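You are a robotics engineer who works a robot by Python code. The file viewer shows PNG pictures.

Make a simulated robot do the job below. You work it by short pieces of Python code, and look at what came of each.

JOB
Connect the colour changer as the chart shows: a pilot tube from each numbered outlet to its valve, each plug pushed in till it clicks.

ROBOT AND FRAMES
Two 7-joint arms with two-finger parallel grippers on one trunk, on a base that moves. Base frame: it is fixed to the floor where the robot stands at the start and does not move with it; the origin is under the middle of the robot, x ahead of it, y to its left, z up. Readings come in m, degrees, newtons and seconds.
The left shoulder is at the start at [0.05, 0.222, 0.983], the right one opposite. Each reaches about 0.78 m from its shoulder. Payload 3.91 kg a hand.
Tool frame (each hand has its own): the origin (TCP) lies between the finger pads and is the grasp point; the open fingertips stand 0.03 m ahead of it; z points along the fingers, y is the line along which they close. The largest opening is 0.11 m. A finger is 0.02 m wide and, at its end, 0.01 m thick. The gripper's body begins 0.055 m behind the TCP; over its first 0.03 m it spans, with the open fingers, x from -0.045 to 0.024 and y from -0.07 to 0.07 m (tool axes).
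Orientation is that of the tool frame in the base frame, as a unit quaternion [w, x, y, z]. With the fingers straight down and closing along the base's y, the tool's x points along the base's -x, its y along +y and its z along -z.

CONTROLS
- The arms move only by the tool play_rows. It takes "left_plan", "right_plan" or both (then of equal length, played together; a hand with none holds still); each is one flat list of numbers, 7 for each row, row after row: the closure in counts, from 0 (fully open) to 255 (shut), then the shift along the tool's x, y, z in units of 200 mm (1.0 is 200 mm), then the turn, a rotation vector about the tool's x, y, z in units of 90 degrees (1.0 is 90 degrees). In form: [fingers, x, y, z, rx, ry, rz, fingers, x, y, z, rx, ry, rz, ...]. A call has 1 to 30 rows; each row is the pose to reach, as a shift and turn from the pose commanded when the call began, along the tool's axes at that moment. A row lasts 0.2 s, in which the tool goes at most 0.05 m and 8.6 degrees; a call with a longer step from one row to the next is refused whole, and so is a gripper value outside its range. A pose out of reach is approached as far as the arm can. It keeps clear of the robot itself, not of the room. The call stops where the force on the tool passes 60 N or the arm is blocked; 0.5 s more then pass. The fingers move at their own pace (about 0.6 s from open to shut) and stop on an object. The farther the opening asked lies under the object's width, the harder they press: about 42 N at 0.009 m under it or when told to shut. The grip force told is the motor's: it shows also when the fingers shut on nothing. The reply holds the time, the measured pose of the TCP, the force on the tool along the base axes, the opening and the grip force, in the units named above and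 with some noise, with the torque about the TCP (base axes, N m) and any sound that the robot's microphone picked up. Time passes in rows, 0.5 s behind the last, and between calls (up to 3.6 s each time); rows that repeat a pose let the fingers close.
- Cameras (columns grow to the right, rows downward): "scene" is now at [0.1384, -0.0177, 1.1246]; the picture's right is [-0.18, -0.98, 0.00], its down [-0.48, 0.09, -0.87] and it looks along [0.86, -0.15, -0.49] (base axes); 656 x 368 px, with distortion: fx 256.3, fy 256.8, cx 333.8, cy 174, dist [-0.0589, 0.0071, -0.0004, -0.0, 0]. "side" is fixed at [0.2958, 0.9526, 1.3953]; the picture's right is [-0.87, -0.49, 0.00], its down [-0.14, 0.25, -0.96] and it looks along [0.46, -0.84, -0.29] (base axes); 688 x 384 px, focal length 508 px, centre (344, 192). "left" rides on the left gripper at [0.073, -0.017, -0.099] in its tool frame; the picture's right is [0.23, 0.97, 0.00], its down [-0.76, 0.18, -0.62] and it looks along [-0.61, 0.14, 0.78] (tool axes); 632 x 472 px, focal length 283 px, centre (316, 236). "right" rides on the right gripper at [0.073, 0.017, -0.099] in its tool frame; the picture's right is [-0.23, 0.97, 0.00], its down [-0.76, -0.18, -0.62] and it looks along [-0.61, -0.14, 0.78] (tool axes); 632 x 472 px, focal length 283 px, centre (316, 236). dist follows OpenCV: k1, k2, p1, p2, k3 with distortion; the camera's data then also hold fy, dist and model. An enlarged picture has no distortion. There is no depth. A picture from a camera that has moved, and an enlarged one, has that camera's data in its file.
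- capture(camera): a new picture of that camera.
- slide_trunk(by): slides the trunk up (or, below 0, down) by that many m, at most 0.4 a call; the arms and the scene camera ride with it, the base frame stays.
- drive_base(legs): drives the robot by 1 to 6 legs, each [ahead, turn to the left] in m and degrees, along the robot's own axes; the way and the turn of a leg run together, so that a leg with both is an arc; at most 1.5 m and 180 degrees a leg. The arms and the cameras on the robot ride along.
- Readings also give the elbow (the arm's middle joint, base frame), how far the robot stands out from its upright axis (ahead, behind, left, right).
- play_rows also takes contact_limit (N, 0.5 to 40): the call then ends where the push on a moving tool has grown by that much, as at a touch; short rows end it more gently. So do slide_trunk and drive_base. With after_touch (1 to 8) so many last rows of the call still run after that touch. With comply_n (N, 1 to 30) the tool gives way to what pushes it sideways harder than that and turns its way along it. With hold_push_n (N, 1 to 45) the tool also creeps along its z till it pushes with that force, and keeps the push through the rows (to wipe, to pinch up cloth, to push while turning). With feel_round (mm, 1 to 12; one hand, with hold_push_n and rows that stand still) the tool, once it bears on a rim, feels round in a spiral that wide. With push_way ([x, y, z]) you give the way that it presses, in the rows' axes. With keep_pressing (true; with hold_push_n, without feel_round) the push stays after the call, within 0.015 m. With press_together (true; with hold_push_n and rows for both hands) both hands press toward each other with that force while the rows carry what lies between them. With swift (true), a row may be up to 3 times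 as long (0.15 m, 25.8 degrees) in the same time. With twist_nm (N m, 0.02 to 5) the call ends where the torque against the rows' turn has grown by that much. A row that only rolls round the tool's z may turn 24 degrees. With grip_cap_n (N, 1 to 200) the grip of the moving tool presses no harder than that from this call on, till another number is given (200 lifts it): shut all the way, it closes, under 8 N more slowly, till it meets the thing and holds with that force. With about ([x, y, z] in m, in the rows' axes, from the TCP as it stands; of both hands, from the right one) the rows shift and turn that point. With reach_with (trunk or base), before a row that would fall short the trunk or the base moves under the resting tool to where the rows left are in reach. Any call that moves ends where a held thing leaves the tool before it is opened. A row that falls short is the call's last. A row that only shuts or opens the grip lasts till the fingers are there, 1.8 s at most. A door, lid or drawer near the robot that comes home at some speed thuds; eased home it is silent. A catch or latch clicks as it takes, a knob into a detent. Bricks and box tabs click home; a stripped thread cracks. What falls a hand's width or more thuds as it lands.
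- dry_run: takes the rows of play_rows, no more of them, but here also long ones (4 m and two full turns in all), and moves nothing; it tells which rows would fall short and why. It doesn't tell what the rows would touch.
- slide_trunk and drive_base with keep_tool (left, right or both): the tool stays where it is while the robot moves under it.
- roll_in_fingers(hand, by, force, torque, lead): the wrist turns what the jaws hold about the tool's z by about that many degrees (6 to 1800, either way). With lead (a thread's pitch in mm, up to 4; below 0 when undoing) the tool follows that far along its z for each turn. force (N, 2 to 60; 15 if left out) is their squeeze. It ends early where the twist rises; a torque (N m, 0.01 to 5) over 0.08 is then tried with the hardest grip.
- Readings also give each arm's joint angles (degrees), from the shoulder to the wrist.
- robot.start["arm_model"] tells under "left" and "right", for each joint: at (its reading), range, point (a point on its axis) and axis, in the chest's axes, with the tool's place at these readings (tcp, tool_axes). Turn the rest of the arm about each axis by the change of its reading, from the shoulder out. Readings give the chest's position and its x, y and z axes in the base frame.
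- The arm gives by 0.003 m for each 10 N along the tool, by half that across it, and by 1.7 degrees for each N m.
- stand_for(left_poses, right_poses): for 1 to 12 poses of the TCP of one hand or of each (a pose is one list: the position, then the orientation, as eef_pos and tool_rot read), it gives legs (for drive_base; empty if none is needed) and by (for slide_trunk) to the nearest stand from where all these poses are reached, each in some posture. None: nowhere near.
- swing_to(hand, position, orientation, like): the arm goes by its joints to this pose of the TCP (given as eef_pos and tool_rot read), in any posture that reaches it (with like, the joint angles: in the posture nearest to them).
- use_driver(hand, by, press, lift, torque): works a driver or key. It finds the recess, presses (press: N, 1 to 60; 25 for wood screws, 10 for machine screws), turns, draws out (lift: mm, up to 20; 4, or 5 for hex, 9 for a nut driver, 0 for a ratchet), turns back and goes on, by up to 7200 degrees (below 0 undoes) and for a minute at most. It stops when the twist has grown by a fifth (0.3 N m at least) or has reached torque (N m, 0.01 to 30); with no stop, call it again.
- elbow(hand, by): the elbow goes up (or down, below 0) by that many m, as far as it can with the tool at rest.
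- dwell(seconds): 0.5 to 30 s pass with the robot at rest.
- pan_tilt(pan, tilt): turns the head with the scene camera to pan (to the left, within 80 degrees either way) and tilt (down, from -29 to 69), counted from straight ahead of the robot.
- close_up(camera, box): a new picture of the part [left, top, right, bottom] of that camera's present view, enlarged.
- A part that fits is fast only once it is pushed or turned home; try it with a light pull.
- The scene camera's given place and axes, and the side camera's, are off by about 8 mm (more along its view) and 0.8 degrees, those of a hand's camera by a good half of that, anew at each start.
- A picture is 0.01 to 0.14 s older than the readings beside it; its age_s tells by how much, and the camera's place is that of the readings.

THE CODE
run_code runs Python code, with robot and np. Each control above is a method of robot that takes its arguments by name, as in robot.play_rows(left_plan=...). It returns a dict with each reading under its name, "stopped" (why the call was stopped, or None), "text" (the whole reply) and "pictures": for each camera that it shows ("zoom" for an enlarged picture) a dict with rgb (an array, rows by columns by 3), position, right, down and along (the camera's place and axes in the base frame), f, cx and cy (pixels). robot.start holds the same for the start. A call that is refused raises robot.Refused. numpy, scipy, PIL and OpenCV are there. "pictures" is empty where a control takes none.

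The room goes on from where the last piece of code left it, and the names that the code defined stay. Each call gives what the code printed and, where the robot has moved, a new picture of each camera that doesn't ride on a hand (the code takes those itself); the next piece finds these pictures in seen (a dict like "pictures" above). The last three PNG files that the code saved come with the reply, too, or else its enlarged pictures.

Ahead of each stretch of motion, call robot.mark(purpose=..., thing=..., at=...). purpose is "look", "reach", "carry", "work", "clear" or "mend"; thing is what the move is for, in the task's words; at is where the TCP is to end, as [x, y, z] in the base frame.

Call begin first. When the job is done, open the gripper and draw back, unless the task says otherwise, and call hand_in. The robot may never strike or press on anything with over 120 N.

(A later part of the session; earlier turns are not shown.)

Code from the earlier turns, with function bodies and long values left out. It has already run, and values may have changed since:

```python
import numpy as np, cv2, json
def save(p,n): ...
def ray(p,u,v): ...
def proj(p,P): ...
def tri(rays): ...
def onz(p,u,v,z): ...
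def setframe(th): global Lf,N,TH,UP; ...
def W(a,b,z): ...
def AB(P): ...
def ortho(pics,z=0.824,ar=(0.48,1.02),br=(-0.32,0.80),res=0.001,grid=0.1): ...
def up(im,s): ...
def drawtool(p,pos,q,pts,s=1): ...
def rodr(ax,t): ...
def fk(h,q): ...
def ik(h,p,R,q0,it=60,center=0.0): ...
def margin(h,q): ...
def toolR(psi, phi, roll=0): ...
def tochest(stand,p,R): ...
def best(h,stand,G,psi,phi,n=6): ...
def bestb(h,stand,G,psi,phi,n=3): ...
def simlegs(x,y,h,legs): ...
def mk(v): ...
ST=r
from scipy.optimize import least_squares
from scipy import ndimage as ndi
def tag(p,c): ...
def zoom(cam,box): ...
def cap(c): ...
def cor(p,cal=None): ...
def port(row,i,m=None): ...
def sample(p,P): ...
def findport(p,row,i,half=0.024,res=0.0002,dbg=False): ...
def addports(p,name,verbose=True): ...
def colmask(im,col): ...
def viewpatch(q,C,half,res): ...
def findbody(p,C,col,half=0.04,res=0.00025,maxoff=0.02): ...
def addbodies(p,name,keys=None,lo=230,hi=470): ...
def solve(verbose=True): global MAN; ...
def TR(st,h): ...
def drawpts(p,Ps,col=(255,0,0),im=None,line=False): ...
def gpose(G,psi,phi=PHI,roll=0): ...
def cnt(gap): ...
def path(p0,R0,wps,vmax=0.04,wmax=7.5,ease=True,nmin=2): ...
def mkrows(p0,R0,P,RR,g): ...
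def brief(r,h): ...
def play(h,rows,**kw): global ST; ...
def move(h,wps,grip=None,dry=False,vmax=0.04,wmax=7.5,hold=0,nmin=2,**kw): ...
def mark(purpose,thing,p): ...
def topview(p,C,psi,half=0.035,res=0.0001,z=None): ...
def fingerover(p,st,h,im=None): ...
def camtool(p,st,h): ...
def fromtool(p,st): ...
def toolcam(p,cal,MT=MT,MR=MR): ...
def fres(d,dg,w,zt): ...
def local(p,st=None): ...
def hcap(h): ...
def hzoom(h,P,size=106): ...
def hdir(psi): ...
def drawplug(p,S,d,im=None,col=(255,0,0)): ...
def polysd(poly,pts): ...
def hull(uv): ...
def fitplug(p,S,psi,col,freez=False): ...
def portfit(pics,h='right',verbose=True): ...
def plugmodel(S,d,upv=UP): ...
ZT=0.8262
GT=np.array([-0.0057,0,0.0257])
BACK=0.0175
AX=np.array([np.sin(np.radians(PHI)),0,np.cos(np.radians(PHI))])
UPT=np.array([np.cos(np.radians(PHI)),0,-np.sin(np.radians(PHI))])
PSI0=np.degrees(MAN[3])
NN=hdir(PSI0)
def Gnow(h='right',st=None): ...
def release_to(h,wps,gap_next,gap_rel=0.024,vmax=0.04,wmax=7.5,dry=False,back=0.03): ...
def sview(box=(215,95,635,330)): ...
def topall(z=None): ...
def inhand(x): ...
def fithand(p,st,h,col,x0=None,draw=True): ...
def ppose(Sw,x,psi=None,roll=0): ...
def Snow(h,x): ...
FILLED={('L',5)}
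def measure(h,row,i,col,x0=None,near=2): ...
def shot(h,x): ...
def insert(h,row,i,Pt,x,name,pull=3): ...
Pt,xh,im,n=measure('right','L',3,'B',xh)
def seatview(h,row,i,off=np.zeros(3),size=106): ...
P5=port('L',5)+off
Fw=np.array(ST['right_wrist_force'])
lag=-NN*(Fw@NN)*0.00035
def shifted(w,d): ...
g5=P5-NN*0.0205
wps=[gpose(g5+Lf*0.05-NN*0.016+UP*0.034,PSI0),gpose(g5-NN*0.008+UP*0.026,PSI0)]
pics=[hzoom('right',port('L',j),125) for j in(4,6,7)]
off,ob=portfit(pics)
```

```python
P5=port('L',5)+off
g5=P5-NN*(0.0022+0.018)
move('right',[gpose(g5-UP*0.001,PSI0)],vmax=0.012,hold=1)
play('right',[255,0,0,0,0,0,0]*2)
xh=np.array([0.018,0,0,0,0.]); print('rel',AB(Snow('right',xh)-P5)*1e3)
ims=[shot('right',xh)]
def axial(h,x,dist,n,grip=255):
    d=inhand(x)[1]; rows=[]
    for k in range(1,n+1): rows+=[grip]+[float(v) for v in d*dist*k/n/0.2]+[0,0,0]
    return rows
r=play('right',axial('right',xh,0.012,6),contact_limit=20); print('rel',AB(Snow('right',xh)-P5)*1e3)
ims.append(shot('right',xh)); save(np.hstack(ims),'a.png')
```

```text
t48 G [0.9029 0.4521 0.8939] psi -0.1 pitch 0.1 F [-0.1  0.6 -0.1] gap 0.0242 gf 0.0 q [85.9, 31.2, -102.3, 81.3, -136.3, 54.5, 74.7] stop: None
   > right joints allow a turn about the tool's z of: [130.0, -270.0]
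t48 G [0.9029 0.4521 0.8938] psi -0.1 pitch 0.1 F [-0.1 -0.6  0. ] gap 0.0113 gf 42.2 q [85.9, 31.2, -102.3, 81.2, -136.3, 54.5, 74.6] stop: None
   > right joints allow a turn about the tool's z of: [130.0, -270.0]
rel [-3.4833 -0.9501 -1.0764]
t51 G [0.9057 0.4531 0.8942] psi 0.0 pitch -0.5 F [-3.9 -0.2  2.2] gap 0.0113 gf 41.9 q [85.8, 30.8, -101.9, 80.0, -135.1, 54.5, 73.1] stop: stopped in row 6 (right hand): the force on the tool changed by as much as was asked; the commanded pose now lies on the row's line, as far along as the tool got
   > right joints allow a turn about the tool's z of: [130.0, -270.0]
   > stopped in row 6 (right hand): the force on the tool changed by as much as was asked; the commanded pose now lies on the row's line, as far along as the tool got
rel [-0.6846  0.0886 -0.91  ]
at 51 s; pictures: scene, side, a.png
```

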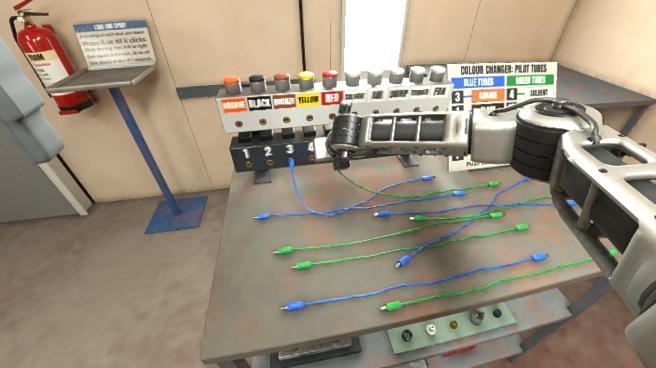

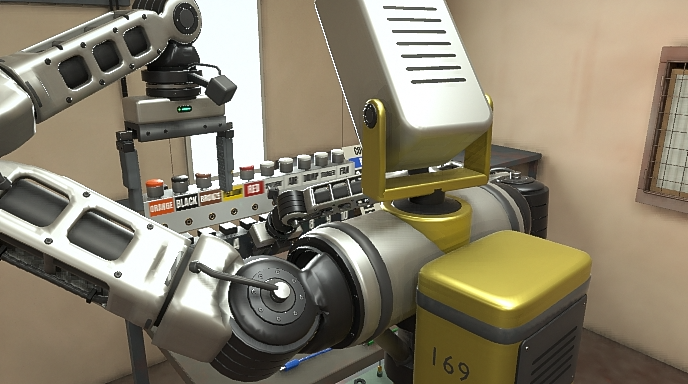

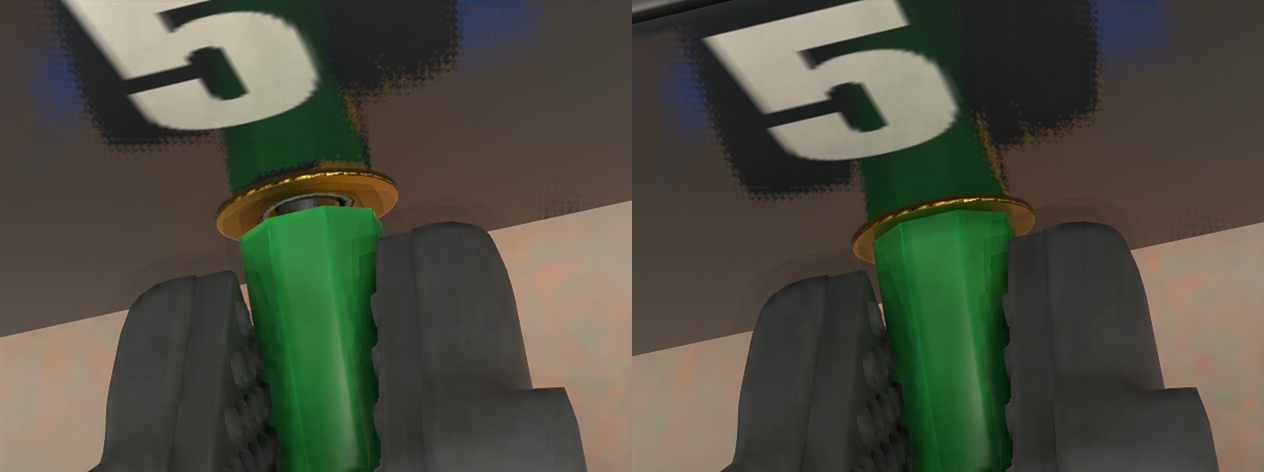

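```python
r=play('right',axial('right',xh,-0.0025,2)); print('rel',AB(Snow('right',xh)-P5)*1e3)
save(np.hstack([ims[1],shot('right',xh)]),'a.png')
```

```text
t51 G [0.9057 0.4532 0.8939] psi -0.0 pitch 0.2 F [ 1.4 -0.7  0.6] gap 0.0113 gf 42.1 q [85.6, 31.2, -101.8, 80.7, -136.2, 54.2, 74.1] stop: None
   > right joints allow a turn about the tool's z of: [130.0, -270.0]
rel [-0.6884  0.1127 -0.917 ]
at 51 s; pictures: scene, side, a.png
```

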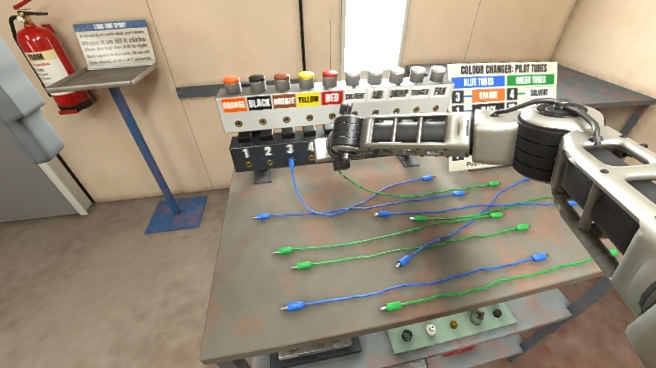

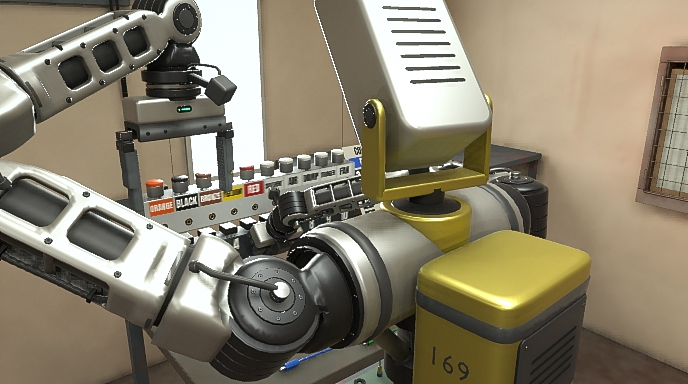

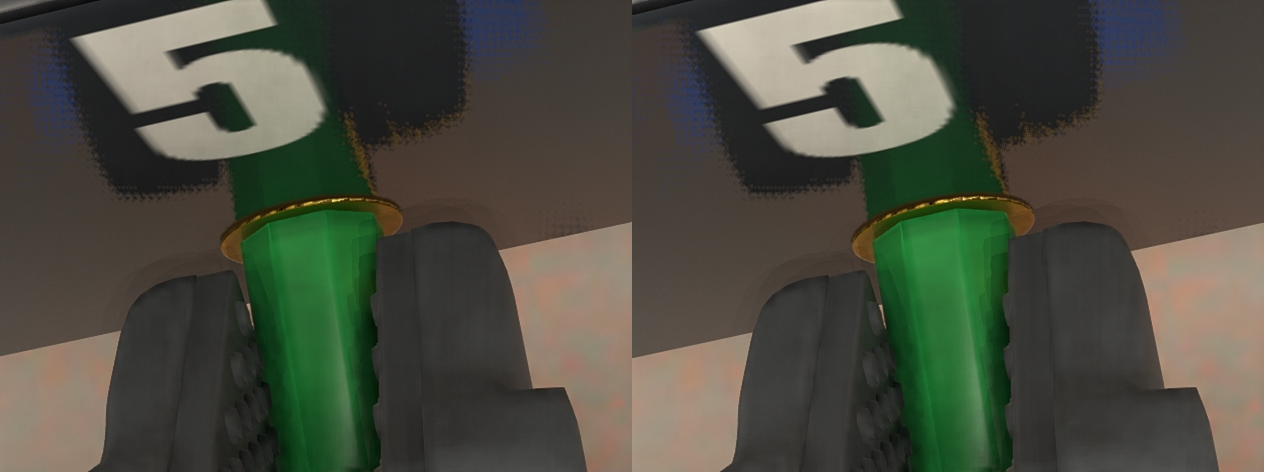

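```python
def lagvec(h): Fw=np.array(ST[h+'_wrist_force']); return -NN*(Fw@NN)*0.0004
def look_plug(h,Sg,psi,col,size=106):
    p=hzoom(h,Sg-0.008*hdir(psi),size); S_,psi_,e=fitplug(p,Sg,psi,col); print('plug',AB(S_),'psi %.1f res %.2f'%(psi_,e))
    save(np.hstack([hcap(h)['rgb'],drawplug(p,S_,hdir(psi_))]),'a.png'); return S_,psi_,e
def goto_plug(h,Sg,psi,col,via,name,hov=0.05,gap=0.032,psih=None):
    G=Sg-BACK*hdir(psi); psih=psi if psih is None else psih; lag=lagvec(h)
    wps=[shifted(w,lag) for w in via+[gpose(G+hov*UP,psih)]]
    r=release_to(h,wps,gap,dry=True)
    if 'every row' not in r['text']: return None
    mark('reach',name,gpose(G,psih)[0]); release_to(h,wps,gap)
    return look_plug(h,Sg,psi,col)
res=goto_plug('right',W(0.8035,0.654,ZT),88,'B',[gpose(W(0.82,0.56,0.935),40)],'plug of the blue pilot tube for outlet 2')
```

```text
16 rows: every row is in reach
t55 G [0.8036 0.6349 0.8769] psi 88.0 pitch 0.1 F [ 0.5  0.2 -0.5] gap 0.0323 gf 0.0 q [75.8, 19.6, -87.0, 61.3, -63.6, 52.0, -57.6] stop: None
   > right joints allow a turn about the tool's z of: [270.0, -110.0]
plug [0.8031 0.6538 0.8262] psi 88.7 res 0.04
at 55 s; pictures: scene, side, a.png
```

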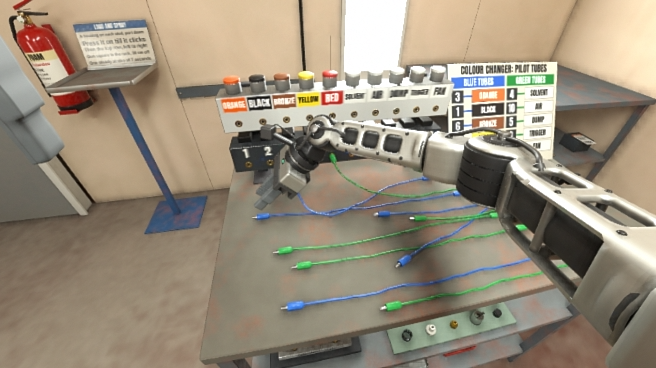

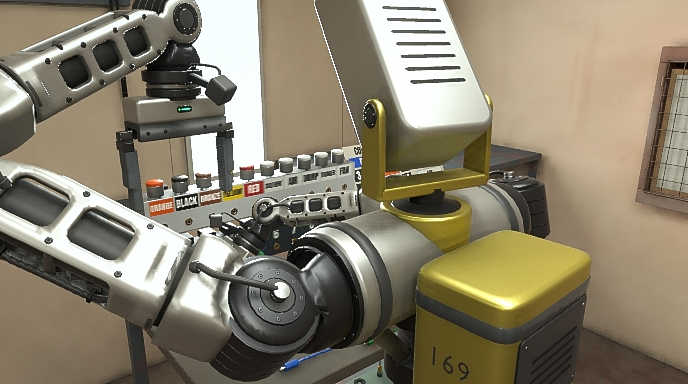

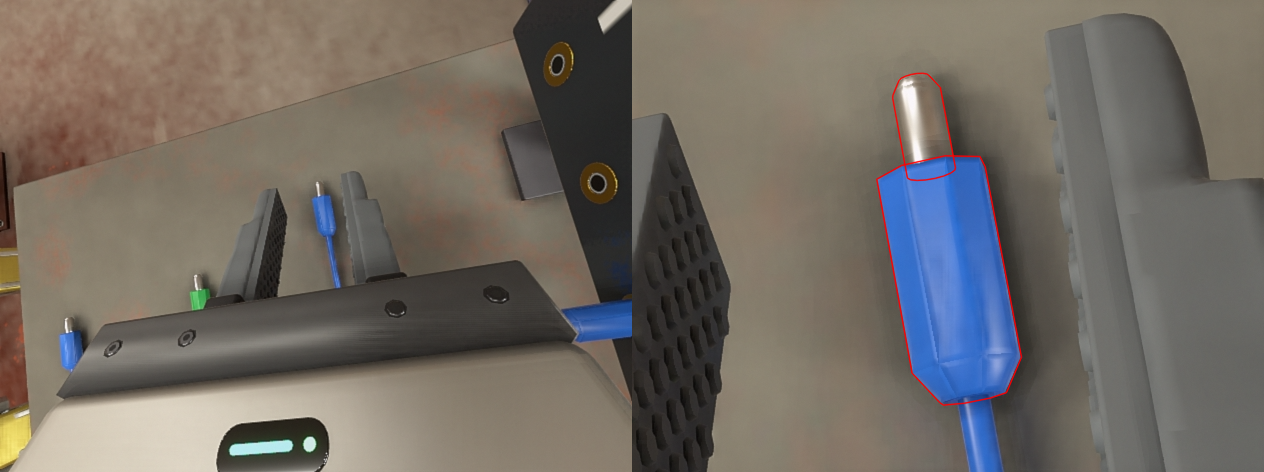

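```python
def pick(h,S_,psi_,col,gap=0.026,psih=None,back=BACK,zlow=0.8225,zok=0.8285):
    G=S_-back*hdir(psi_); psih=psi_ if psih is None else psih; G1=G.copy(); G1[2]=0.838; G2=G.copy(); G2[2]=zlow
    p0,R0=TR(ST,h); P,RR,_,_=path(p0,R0,[gpose(G1,psih)],0.02,7.5,ease=False)
    n=5; P=np.vstack([P]+[gpose(G1+(G2-G1)*k/n,psih)[0] for k in range(1,n+1)]); RR=np.concatenate([RR]+[RR[-1:]]*n)
    r=play(h,mkrows(p0,R0,P,RR,cnt(gap)),contact_limit=3)
    if Gnow(h)[2]>zok:
        print('stopped high'); pp,R=TR(ST,h); save(np.hstack([hcap(h)['rgb'],hzoom(h,pp+R@(GT+0.008*AX),140)['rgb']]),'a.png'); return None
    return grab(h,col)
def grab(h,col):
    r=play(h,[255,0,0,0,0,0,0]); pp,R=TR(ST,h); p3=hzoom(h,pp+R@(GT+0.013*AX),130)
    x,im=fithand(p3,ST,h,col); save(np.hstack([hcap(h)['rgb'],im]),'a.png')
    if not 0.0100<r[h+'_finger_gap']<0.0128 or not 0.0150<x[0]<0.0255: print('odd grip'); return None
    tip=inhand(x)[0]+0.012*inhand(x)[1]; x[2]=(tip-GT)@UPT; x[0]=(tip-GT)@AX-0.012; x[4]=0
    return x
def carry(h,row,i,x,via,col,name,vmax=0.04):
    tg=port(row,i); wps=via+[ppose(tg-NN*0.026,x)]
    r=move(h,wps,dry=True,vmax=vmax)
    if 'every row' not in r['text']: return None
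    mark('carry',name,ppose(tg,x)[0]); r=move(h,wps,hold=1,vmax=vmax)
    if r['stopped']: return None
    Pt,x,im,n=measure(h,row,i,col,x); save(im,'a.png'); return Pt,x
def insert(h,row,i,Pt,x,name):
    mark('work','push the %s plug in till it clicks'%name,ppose(Pt,x)[0])
    r=move(h,[ppose(Pt-NN*0.017,x),ppose(Pt-NN*0.001,x)],vmax=0.004,contact_limit=6)
    rel=AB(Snow(h,x)-Pt)*1e3; print('rel mm',rel); ims=[shot(h,x)]; ok=False; heard=r.get('heard')
    if rel[0]>-8.0: ok=press(h,row,i,Pt,x,ims,heard)
    print('OK' if ok else 'NOT OK'); save(cv2.resize(np.hstack(ims),None,fx=0.7,fy=0.7,interpolation=cv2.INTER_AREA),'b.png'); return ok
def press(h,row,i,Pt,x,ims,heard=None):
    r=play(h,axial(h,x,0.018,8),contact_limit=20); rel=AB(Snow(h,x)-Pt)*1e3; print('rel mm',rel); heard=heard or r.get('heard'); ims.append(shot(h,x))
    if not heard: return False
    F=np.array(r[h+'_wrist_force'])@NN; d=float(np.clip((3.5-F)*0.00047,0.0012,0.006))
    r=play(h,axial(h,x,-d,2)); rel2=AB(Snow(h,x)-Pt)*1e3; print('pull %.1f mm, rel'%(d*1e3),rel2); ims.append(shot(h,x))
    ok=rel2[0]>rel[0]-1.2 and not r.get('heard')
    if ok: FILLED.add((row,i))
    return ok
S_,psi_,e=res
xh=pick('right',S_,psi_,'B')
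if xh is not None:
    G0=Gnow(); res=carry('right','L',2,xh,[gpose(G0+0.035*UP,82),gpose(W(0.83,0.625,0.9),30)],'B','blue pilot tube plug to outlet 2')
```

```text
t58 G [0.8022 0.6362 0.8264] psi 88.5 pitch -0.1 F [ 0.1 -0.1  1.2] gap 0.0266 gf 0.4 q [70.3, 16.7, -86.5, 55.6, -63.9, 50.0, -64.1] stop: stopped in row 7 (right hand): the force on the tool changed by as much as was asked; the commanded pose now lies on the row's line, as far along as the tool got
   > right joints allow a turn about the tool's z of: [270.0, -110.0]
   > stopped in row 7 (right hand): the force on the tool changed by as much as was asked; the commanded pose now lies on the row's line, as far along as the tool got
t59 G [0.8021 0.6362 0.8264] psi 88.5 pitch -0.1 F [ 0.3  0.  -0.1] gap 0.0113 gf 42.2 q [70.3, 16.8, -86.6, 55.7, -64.0, 50.0, -64.0] stop: None
   > right joints allow a turn about the tool's z of: [270.0, -110.0]
in hand: f 17.0 y -0.3 u -2.3 yaw 1.5 pitch -0.2 | tip f 29.0 y 0.5 u -2.4 | n 59 res 0.22
14 rows: every row is in reach
t62 G [0.8814 0.6156 0.8965] psi 1.8 pitch 0.2 F [-0.3 -0.6  0.5] gap 0.0113 gf 42.0 q [85.1, 6.6, -101.6, 68.7, -136.2, 62.9, 81.3] stop: None
   > right joints allow a turn about the tool's z of: [110.0, -270.0]
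ports [(2, 8.7), (1, 8.7), (4, 8.9)] offset mm [-0.1455 -1.8417  0.7344] res 0.04
in hand: f 16.1 y 0.0 u 0.1 yaw 0.3 pitch 0.6 | tip f 28.1 y 0.2 u 0.4 | n 49 res 0.06
tip rel port mm [-14.1322   2.0698   2.0219]
at 62 s; pictures: scene, side, a.png
```

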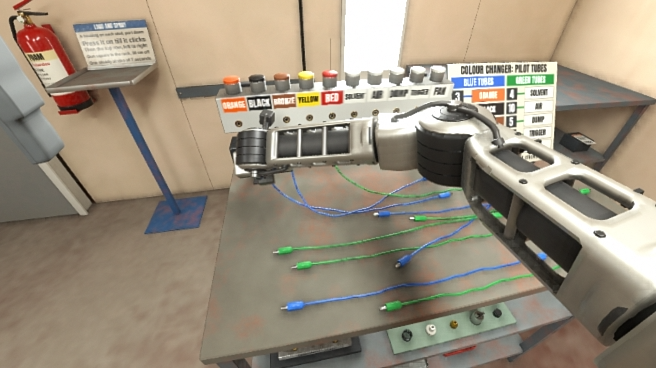

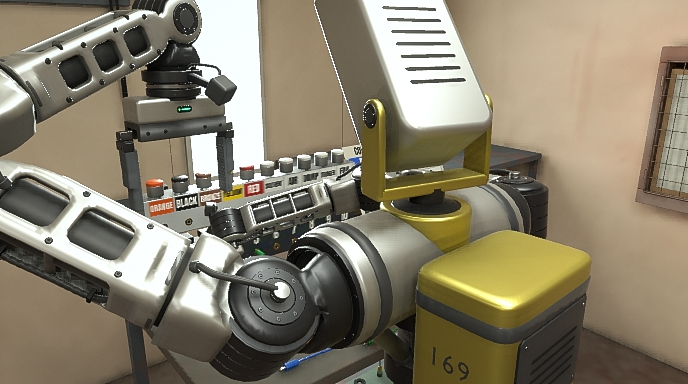

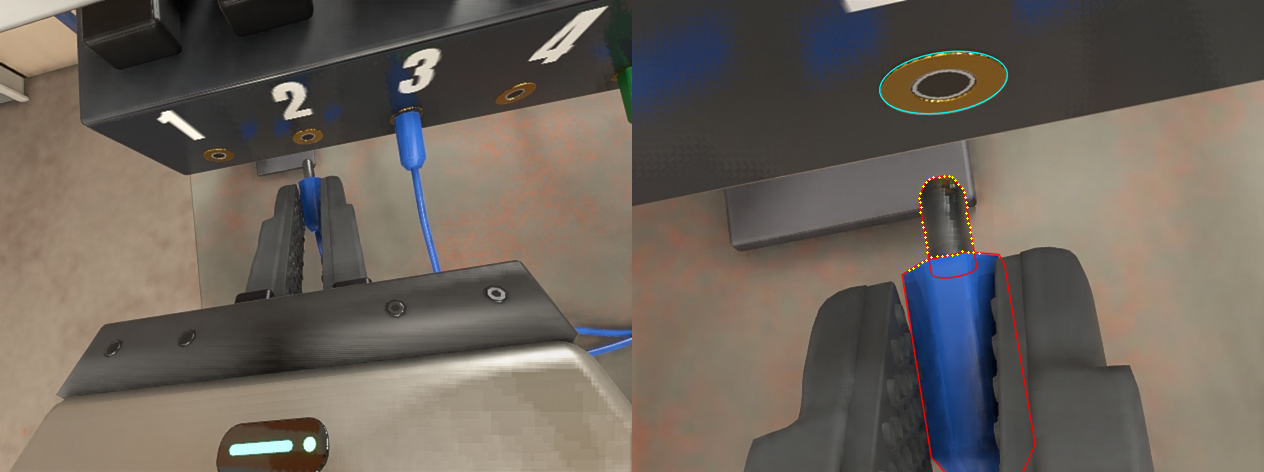

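```python
BACK=0.0185
Pt,xh=res; ok=insert('right','L',2,Pt,xh,'blue outlet 2')
```

```text
t64 G [0.902  0.6148 0.8939] psi 0.1 pitch 0.1 F [-2.  -2.7 -0.1] gap 0.0113 gf 42.2 q [84.3, 3.4, -100.9, 60.3, -134.6, 61.0, 77.8] stop: stopped in row 8 (right hand): the force on the tool changed by as much as was asked; the commanded pose now lies on the row's line, as far along as the tool got
   > right joints allow a turn about the tool's z of: [110.0, -260.0]
   > stopped in row 8 (right hand): the force on the tool changed by as much as was asked; the commanded pose now lies on the row's line, as far along as the tool got
rel mm [-5.4882  0.4312 -0.6133]
t66 G [0.9067 0.6142 0.8946] psi -0.1 pitch -0.4 F [-6.9 -4.8  3.2] gap 0.0113 gf 42.2 q [84.1, 2.4, -100.4, 57.3, -133.5, 60.3, 75.6] stop: stopped in row 8 (right hand): the force on the tool changed by as much as was asked; the commanded pose now lies on the row's line, as far along as the tool got
   > right joints allow a turn about the tool's z of: [110.0, -260.0]
   > heard: snap
   > stopped in row 8 (right hand): the force on the tool changed by as much as was asked; the commanded pose now lies on the row's line, as far along as the tool got
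rel mm [-0.8217 -0.1756 -0.0696]
t67 G [0.9066 0.6141 0.8943] psi 0.5 pitch 0.4 F [ 6.6 -1.1 -1.7] gap 0.0113 gf 42.3 q [84.1, 3.2, -100.7, 59.2, -134.9, 60.1, 77.0] stop: None
   > right joints allow a turn about the tool's z of: [110.0, -260.0]
pull 4.9 mm, rel [-0.938  -0.1084 -0.1468]
OK
at 67 s; pictures: scene, side, b.png
```

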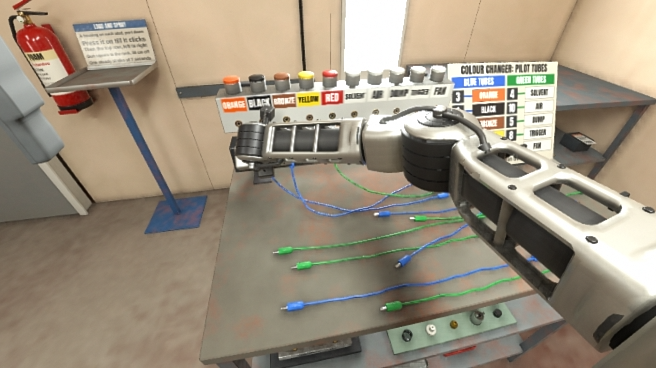

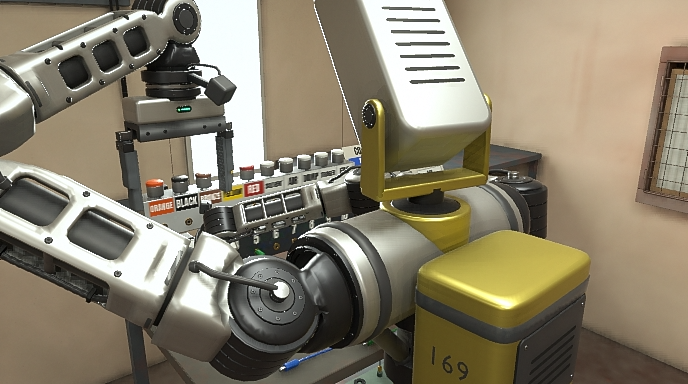

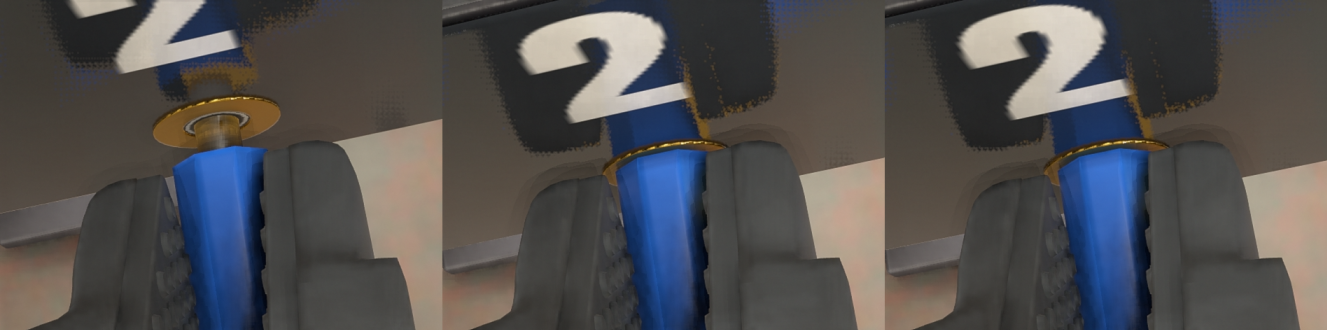

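```python
def press(h,row,i,Pt,x,ims,heard=None):
    r=play(h,axial(h,x,0.018,8),contact_limit=20); rel=AB(Snow(h,x)-Pt)*1e3; print('rel mm',rel); heard=heard or r.get('heard'); ims.append(shot(h,x))
    if not heard: return False
    F=np.array(r[h+'_wrist_force'])@NN; d=float(np.clip((3.5-F)*0.00039,0.0014,0.005))
    r=play(h,axial(h,x,-d,2)); rel2=AB(Snow(h,x)-Pt)*1e3; print('pull %.1f mm, rel'%(d*1e3),rel2); ims.append(shot(h,x))
    ok=rel2[0]>rel[0]-1.2 and not r.get('heard')
    if ok: FILLED.add((row,i))
    return ok
def brief(r,h):
    p,R=TR(r,h); G=p+R@GT; hd=R@AX
    print('t%.0f G'%r['t'],AB(G),'psi %.1f pitch %.1f'%(np.degrees(np.arctan2(hd@Lf,hd@N)),np.degrees(np.arcsin(hd[2]))),'F',np.round(AB(np.array(r[h+'_wrist_force'])),1),'gap',r[h+'_finger_gap'],'q',[int(v) for v in r[h+'_joint angles']],'stop:',(r['stopped'] or '')[:75])
    known=('t:','left_','right_','trunk','robot x','stands','chest','head pan','right joints allow','left joints allow','stopped in row')
    for l in r['text'].split('\n'):
        if not l.startswith(known): print('   >',l)
res=goto_plug('right',W(0.7615,0.371,ZT),82,'B',[gpose(W(0.80,0.48,0.935),45)],'plug of the blue pilot tube for outlet 1')
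```

```text
16 rows: every row is in reach
t71 G [0.7583 0.3522 0.8766] psi 82.1 pitch 0.4 F [-0.1 -0.8 -0.4] gap 0.0322 q [74, 61, -90, 79, -48, 58, -78] stop: 
plug [0.7628 0.3698 0.8262] psi 83.4 res 0.04
at 71 s; pictures: scene, side, a.png
```

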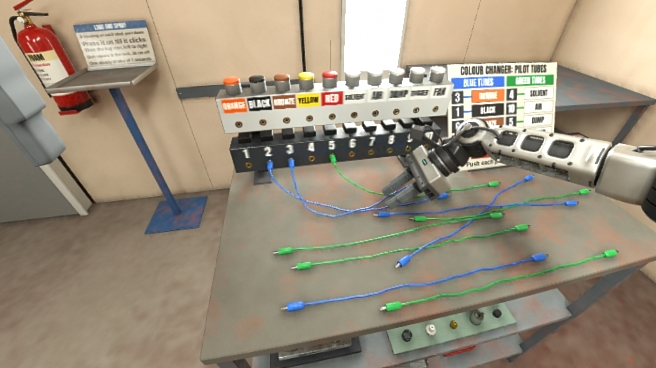

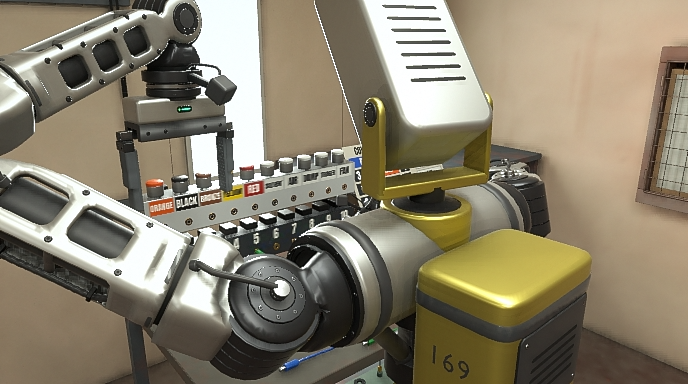

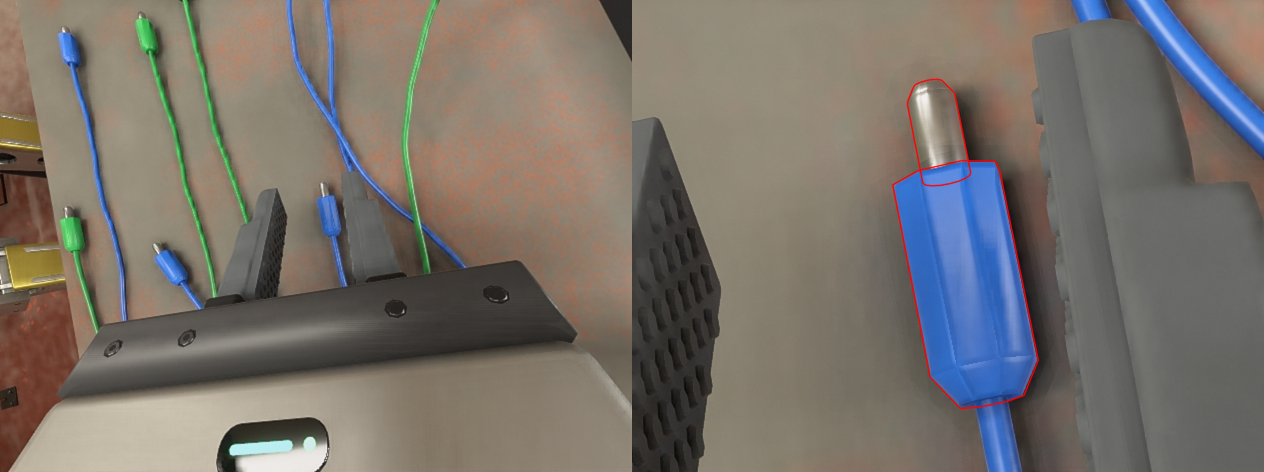

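```python
def grab(h,col):
    r=play(h,[255,0,0,0,0,0,0]); pp,R=TR(ST,h); p3=hzoom(h,pp+R@(GT+0.013*AX),130)
    x,im=fithand(p3,ST,h,col); save(np.hstack([hcap(h)['rgb'],im]),'c.png')
    f=x[0]+x[2]*0.33+x[4]*0.008
    if not 0.0100<r[h+'_finger_gap']<0.0128 or not 0.0150<f<0.0255: print('odd grip'); return None
    return np.array([f,0,0,0,0.])
S_,psi_,e=res
xh=pick('right',S_,psi_,'B',gap=0.021,back=BACK)
if xh is not None:
    G0=Gnow(); res=carry('right','L',1,xh,[gpose(G0+0.04*UP+0.015*Lf,82),gpose(W(0.775,0.55,0.91),60),gpose(W(0.825,0.66,0.905),15)],'B','blue pilot tube plug to outlet 1',vmax=0.032)
```

```text
t74 G [0.7611 0.3525 0.8264] psi 83.1 pitch -0.1 F [-0.4 -0.2  0. ] gap 0.0212 q [68, 57, -89, 73, -47, 56, -85] stop: stopped in row 7 (right hand): the force on the tool changed by as much as 
t75 G [0.7613 0.3532 0.8264] psi 83.1 pitch -0.0 F [-0.5 -0.   0.4] gap 0.011 q [68, 57, -89, 73, -47, 56, -85] stop: 
in hand: f 19.0 y -0.4 u -2.5 yaw 0.0 pitch -0.1 | tip f 31.0 y -0.4 u -2.6 | n 67 res 0.16
17 rows: every row is in reach
t79 G [0.8793 0.6722 0.8914] psi 0.5 pitch -0.1 F [ 0.  -0.1  0.5] gap 0.011 q [81, -4, -97, 55, -137, 64, 79] stop: 
ports [(1, 8.5)] offset mm [ 1.2765 -1.1894  0.5401] res 0.0
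in hand: f 17.9 y -0.1 u -0.1 yaw -0.5 pitch 0.6 | tip f 29.9 y -0.4 u 0.2 | n 56 res 0.06
tip rel port mm [-15.7165   3.7759  -3.2124]
at 80 s; pictures: scene, side, c.png, a.png
```

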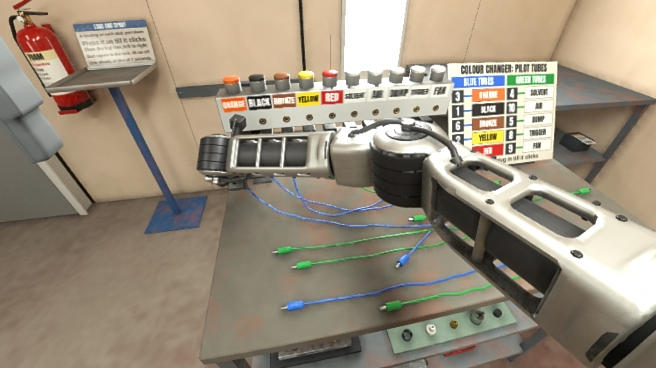

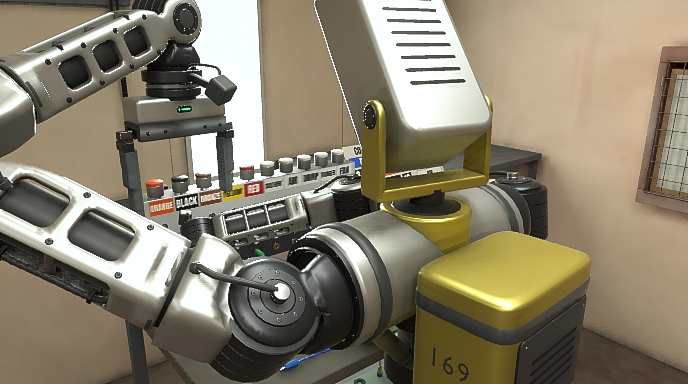

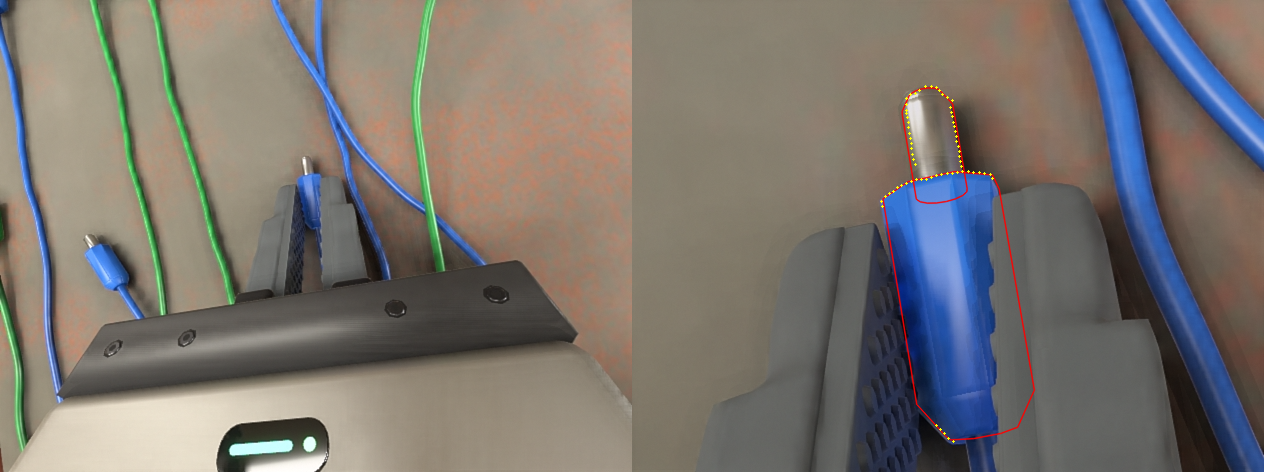

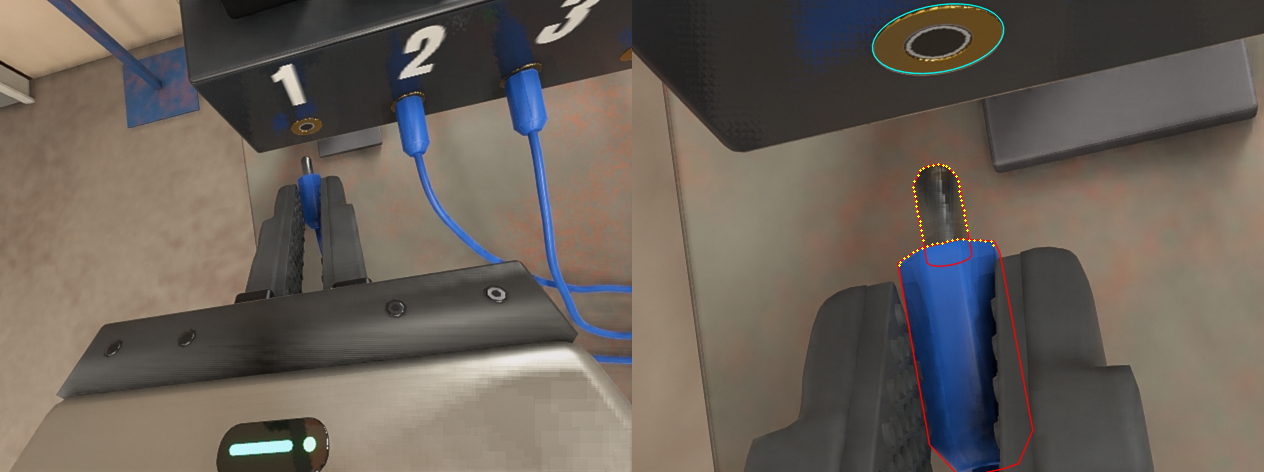

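```python
def ringpts(p,row,j,off):
    q=cor(p); im=p['rgb'].astype(np.float32); C=port(row,j)+off; H_,W_=im.shape[:2]
    br=cv2.GaussianBlur((im[...,0]-im[...,2])/(im.sum(2)/3+25),(0,0),0.8)
    plug=cv2.dilate((cv2.morphologyEx((colmask(p['rgb'],'B')|colmask(p['rgb'],'G')).astype(np.uint8),cv2.MORPH_OPEN,np.ones((5,5),np.uint8))),np.ones((7,7),np.uint8)) if (row,j) in FILLED else np.zeros((H_,W_),np.uint8)
    l=np.cross(UP,NN); pts=[]
    for a in np.radians(np.arange(0,360,5)):
        e=np.cos(a)*l+np.sin(a)*UP
        if abs(np.cos(a))<0.8 and (row,j) in FILLED: continue
        rs=np.arange(0.006,0.0125,0.0001); uv=proj(q,C+rs[:,None]*e)
        if uv.min()<3 or uv[:,0].max()>W_-3 or uv[:,1].max()>H_-3: continue
        v=ndi.map_coordinates(br,[uv[:,1]-.5,uv[:,0]-.5],order=1); g=v[:-8]-v[8:]; k=np.argmax(g)
        if g[k]<0.2 or k<2 or k>len(g)-3: continue
        mid=(v[k]+v[k+8])/2; kk=k+np.nonzero(v[k:k+9]<mid)[0][0]; t=(v[kk-1]-mid)/(v[kk-1]-v[kk]); u=uv[kk-1]*(1-t)+uv[kk]*t
        if plug[int(u[1]),int(u[0])]: continue
        pts.append(u)
    return np.array(pts)
def ringfit(h,row,i,off0,dbg=None):
    data=[]; l=np.cross(UP,NN); an=np.radians(np.arange(0,360,7.5)); circ=np.cos(an)[:,None]*l+np.sin(an)[:,None]*UP; ims=[]
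    for j in range(max(1,i-2),min(10,i+2)+1):
        p=hzoom(h,port(row,j)+off0,115); pts=ringpts(p,row,j,off0)
        if len(pts)>6: data.append((cor(p),j,pts))
    def f(x):
        out=[]
        for q,j,pts in data:
            C=port(row,j)+x[:3]; M=np.vstack([C+circ*x[3]-NN*0.0003,C+circ*x[3]+NN*0.0003]); sc=q['f']/((C-q['position'])@q['along'])*1e-3
            out.append(polysd(hull(proj(q,M)),pts)/sc/0.15)
        return np.concatenate(out+[[(x[3]-0.0085)/0.0002]])
    r=least_squares(f,np.r_[off0,0.0085],loss='cauchy',x_scale=0.001)
    print('ringfit',[(j,len(p)) for _,j,p in data],'offset mm',AB(r.x[:3])*1e3,'R %.2f'%(r.x[3]*1e3),'res %.2f'%(np.median(np.abs(f(r.x)))*0.15))
    if dbg:
        for q,j,pts in data:
            im=q['rgb'].copy()
            for u in pts: cv2.circle(im,tuple(int(v) for v in u),1,(0,255,255),-1)
            ims.append(im[100:372,116:516])
        save(np.hstack(ims),dbg)
    return r.x[:3]
Pt,xh=res
off=ringfit('right','L',1,Pt-port('L',1),'a.png')
c=cap('right'); print('cam given - from tool',AB(c['position']-local(c)['position'])*1e3)
```

```text
ringfit [(1, 72), (2, 27), (3, 23)] offset mm [ 0.9827 -1.1745  0.9318] R 8.35 res 0.08
cam given - from tool [-2.4052  0.1156 -0.5358]
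at 80 s; pictures: a.png
```

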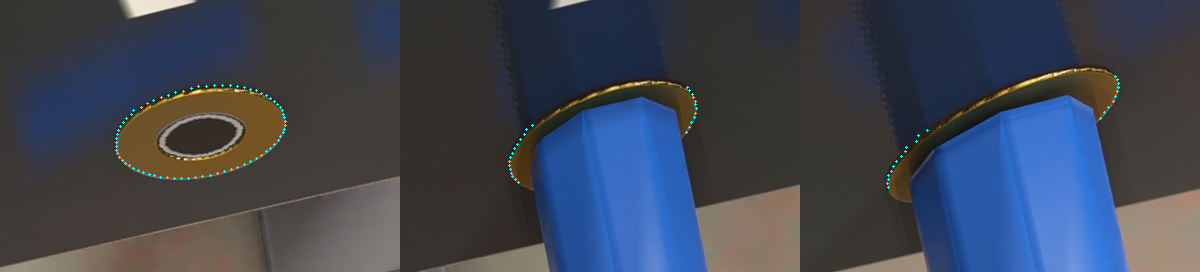

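```python
def measure(h,row,i,col,x0=None):
    f=findport(hzoom(h,port(row,i),125),row,i); off0=np.zeros(3)
    if f:
        p=hzoom(h,port(row,i),125); o,d=ray(cor(p),*f[0]); C=port(row,i); off0=o+d*((C-o)@d)-C
    off=ringfit(h,row,i,off0)
    pp,R=TR(ST,h); p3=hzoom(h,pp+R@(GT+0.023*AX),150)
    x,im=fithand(p3,ST,h,col,x0)
    tip=inhand(x)[0]+0.012*inhand(x)[1]; x=x.copy(); x[2]=(tip-GT)@UPT; x[0]=(tip-GT)@AX-0.012; x[4]=0
    an=np.linspace(0,2*np.pi,40); drawpts(p3,port(row,i)+off+0.0086*(np.cos(an)[:,None]*np.cross(UP,NN)+np.sin(an)[:,None]*UP),im=im,col=(0,255,255),line=True)
    print('tip rel port mm',AB(Snow(h,x)+0.012*(R@inhand(x)[1])-port(row,i)-off)*1e3)
    return port(row,i)+off,x,np.hstack([hcap(h)['rgb'],im]),5
def tiprel(h,x,Pt): pp,R=TR(ST,h); return AB(Snow(h,x)+0.012*(R@inhand(x)[1])-Pt)*1e3
def insert(h,row,i,Pt,x,name):
    mark('work','push the %s plug in till it clicks'%name,ppose(Pt,x)[0])
    e=tiprel(h,x,Pt)
    if np.hypot(e[1],e[2])>2.8 and e[0]<-8:
        move(h,[ppose(Pt-NN*0.017,x)],vmax=0.005,contact_limit=6); print('tip',tiprel(h,x,Pt))
        r=move(h,[ppose(Pt-NN*0.0145,x),ppose(Pt-NN*0.001,x)],vmax=0.003,contact_limit=6)
    else: r=move(h,[ppose(Pt-NN*0.017,x),ppose(Pt-NN*0.001,x)],vmax=0.004,contact_limit=6)
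    rel=AB(Snow(h,x)-Pt)*1e3; print('rel mm',rel); ims=[shot(h,x)]; ok=False; heard=r.get('heard')
    if rel[0]>-8.0: ok=press(h,row,i,Pt,x,ims,heard)
    print('OK' if ok else 'NOT OK'); save(cv2.resize(np.hstack(ims),None,fx=0.7,fy=0.7,interpolation=cv2.INTER_AREA),'b.png'); return ok
Pt=port('L',1)+off
ok=insert('right','L',1,Pt,xh,'blue outlet 1')
save(topall(),'c.png')
```

```text
t81 G [0.8892 0.667  0.8959] psi -0.4 pitch -0.2 F [-0.9  0.6 -0.6] gap 0.011 q [82, -5, -97, 52, -136, 64, 77] stop: 
tip [-5.5504 -1.8722  0.8453]
t83 G [0.9    0.6685 0.8951] psi -0.7 pitch 0.1 F [ 0.3 -0.7 -0.1] gap 0.011 q [81, -8, -97, 46, -136, 61, 74] stop: stopped in row 8 (right hand): the force on the tool changed by as much as 
rel mm [-6.6624 -0.481   0.2539]
t85 G [0.9054 0.6695 0.8949] psi -0.5 pitch -0.6 F [-4.6 -4.2  2.1] gap 0.011 q [81, -9, -96, 42, -134, 60, 72] stop: stopped in row 8 (right hand): the force on the tool changed by as much as 
   > heard: snap
rel mm [-1.3091  0.6092 -0.2482]
t86 G [0.9054 0.6694 0.8946] psi -0.6 pitch 0.3 F [ 1.6 -0.6  1.4] gap 0.011 q [81, -8, -96, 44, -135, 60, 73] stop: 
pull 3.2 mm, rel [-1.2818  0.4611 -0.2284]
OK
at 86 s; pictures: scene, side, b.png, c.png
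```

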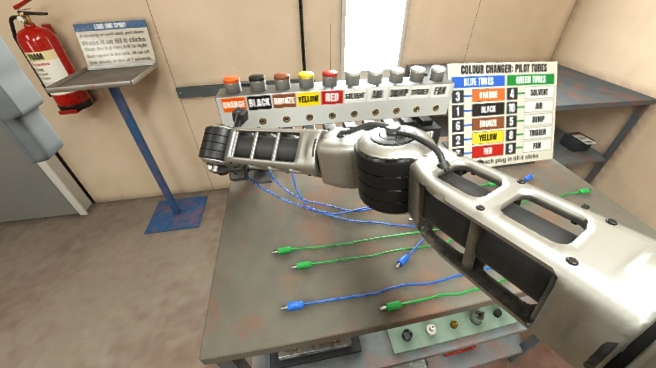

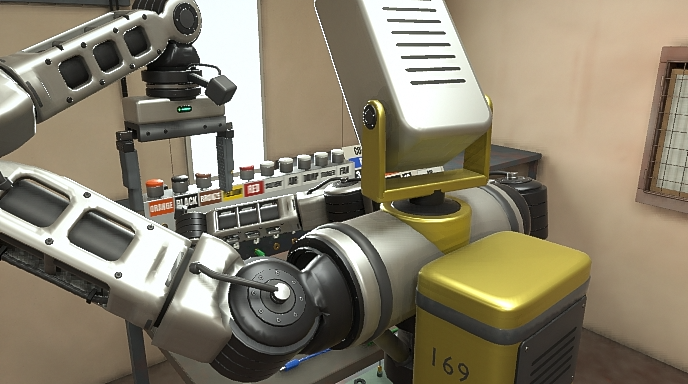

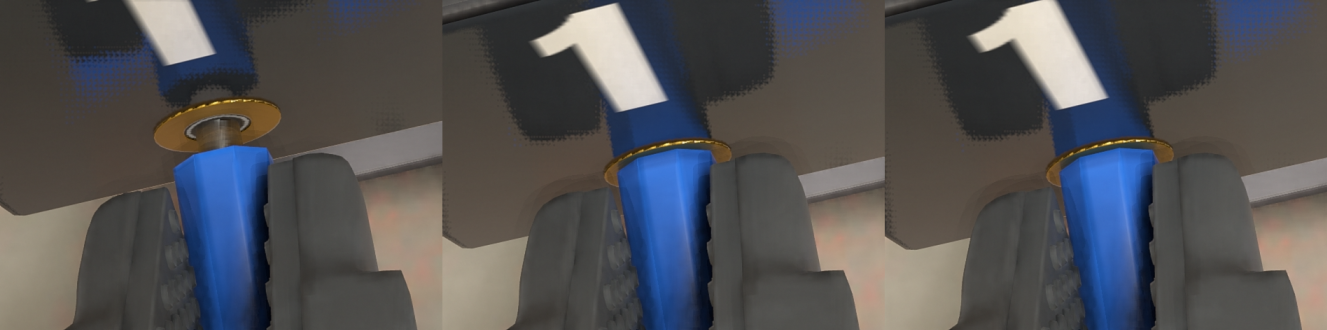

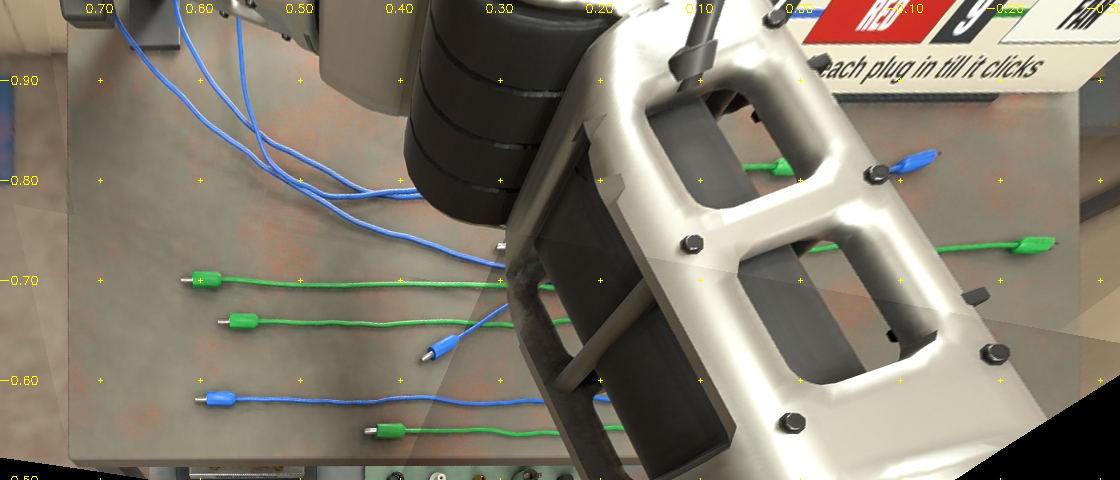

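```python
pl_=cap('left'); save(np.hstack([pl_['rgb'],zoom('left',[0,0,200,200])['rgb']]),'a.png')
```

```text
at 86 s; pictures: a.png
```

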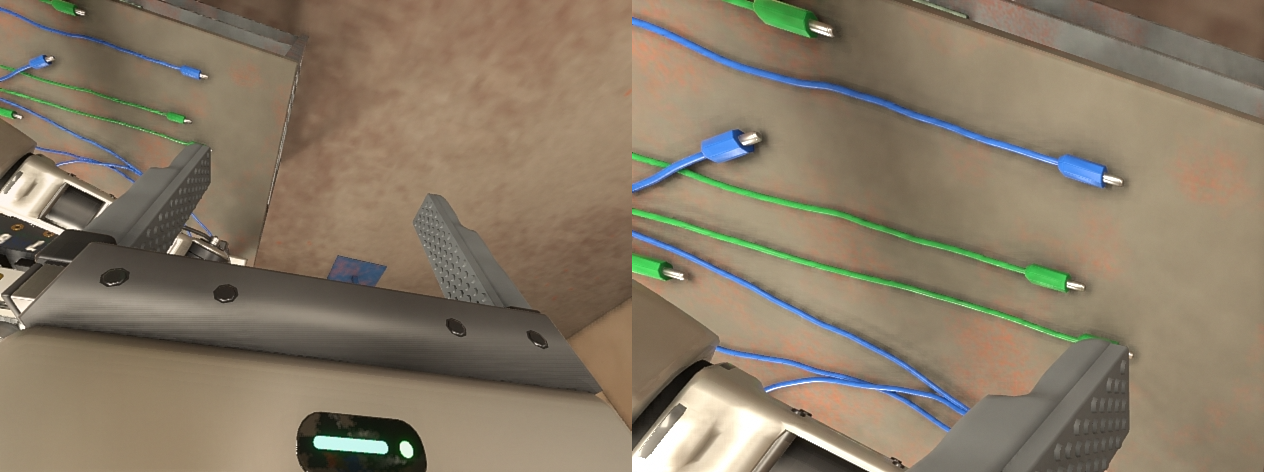

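```python
res=goto_plug('right',W(0.733,0.291,ZT),80,'G',[gpose(W(0.80,0.50,0.945),40)],'plug of the green pilot tube for outlet 4')
save(topall(),'c.png'); save(up(zoom('scene',[390,185,520,258])['rgb'],2),'b.png')
```

```text
16 rows: every row is in reach
t89 G [0.7296 0.2736 0.8787] psi 80.0 pitch -0.2 F [-0.7 -0.2 -0.4] gap 0.0322 q [71, 71, -87, 79, -46, 63, -85] stop: 
plug [0.731  0.2962 0.8262] psi 89.5 res 0.05
at 89 s; pictures: scene, side, a.png, c.png, b.png
```

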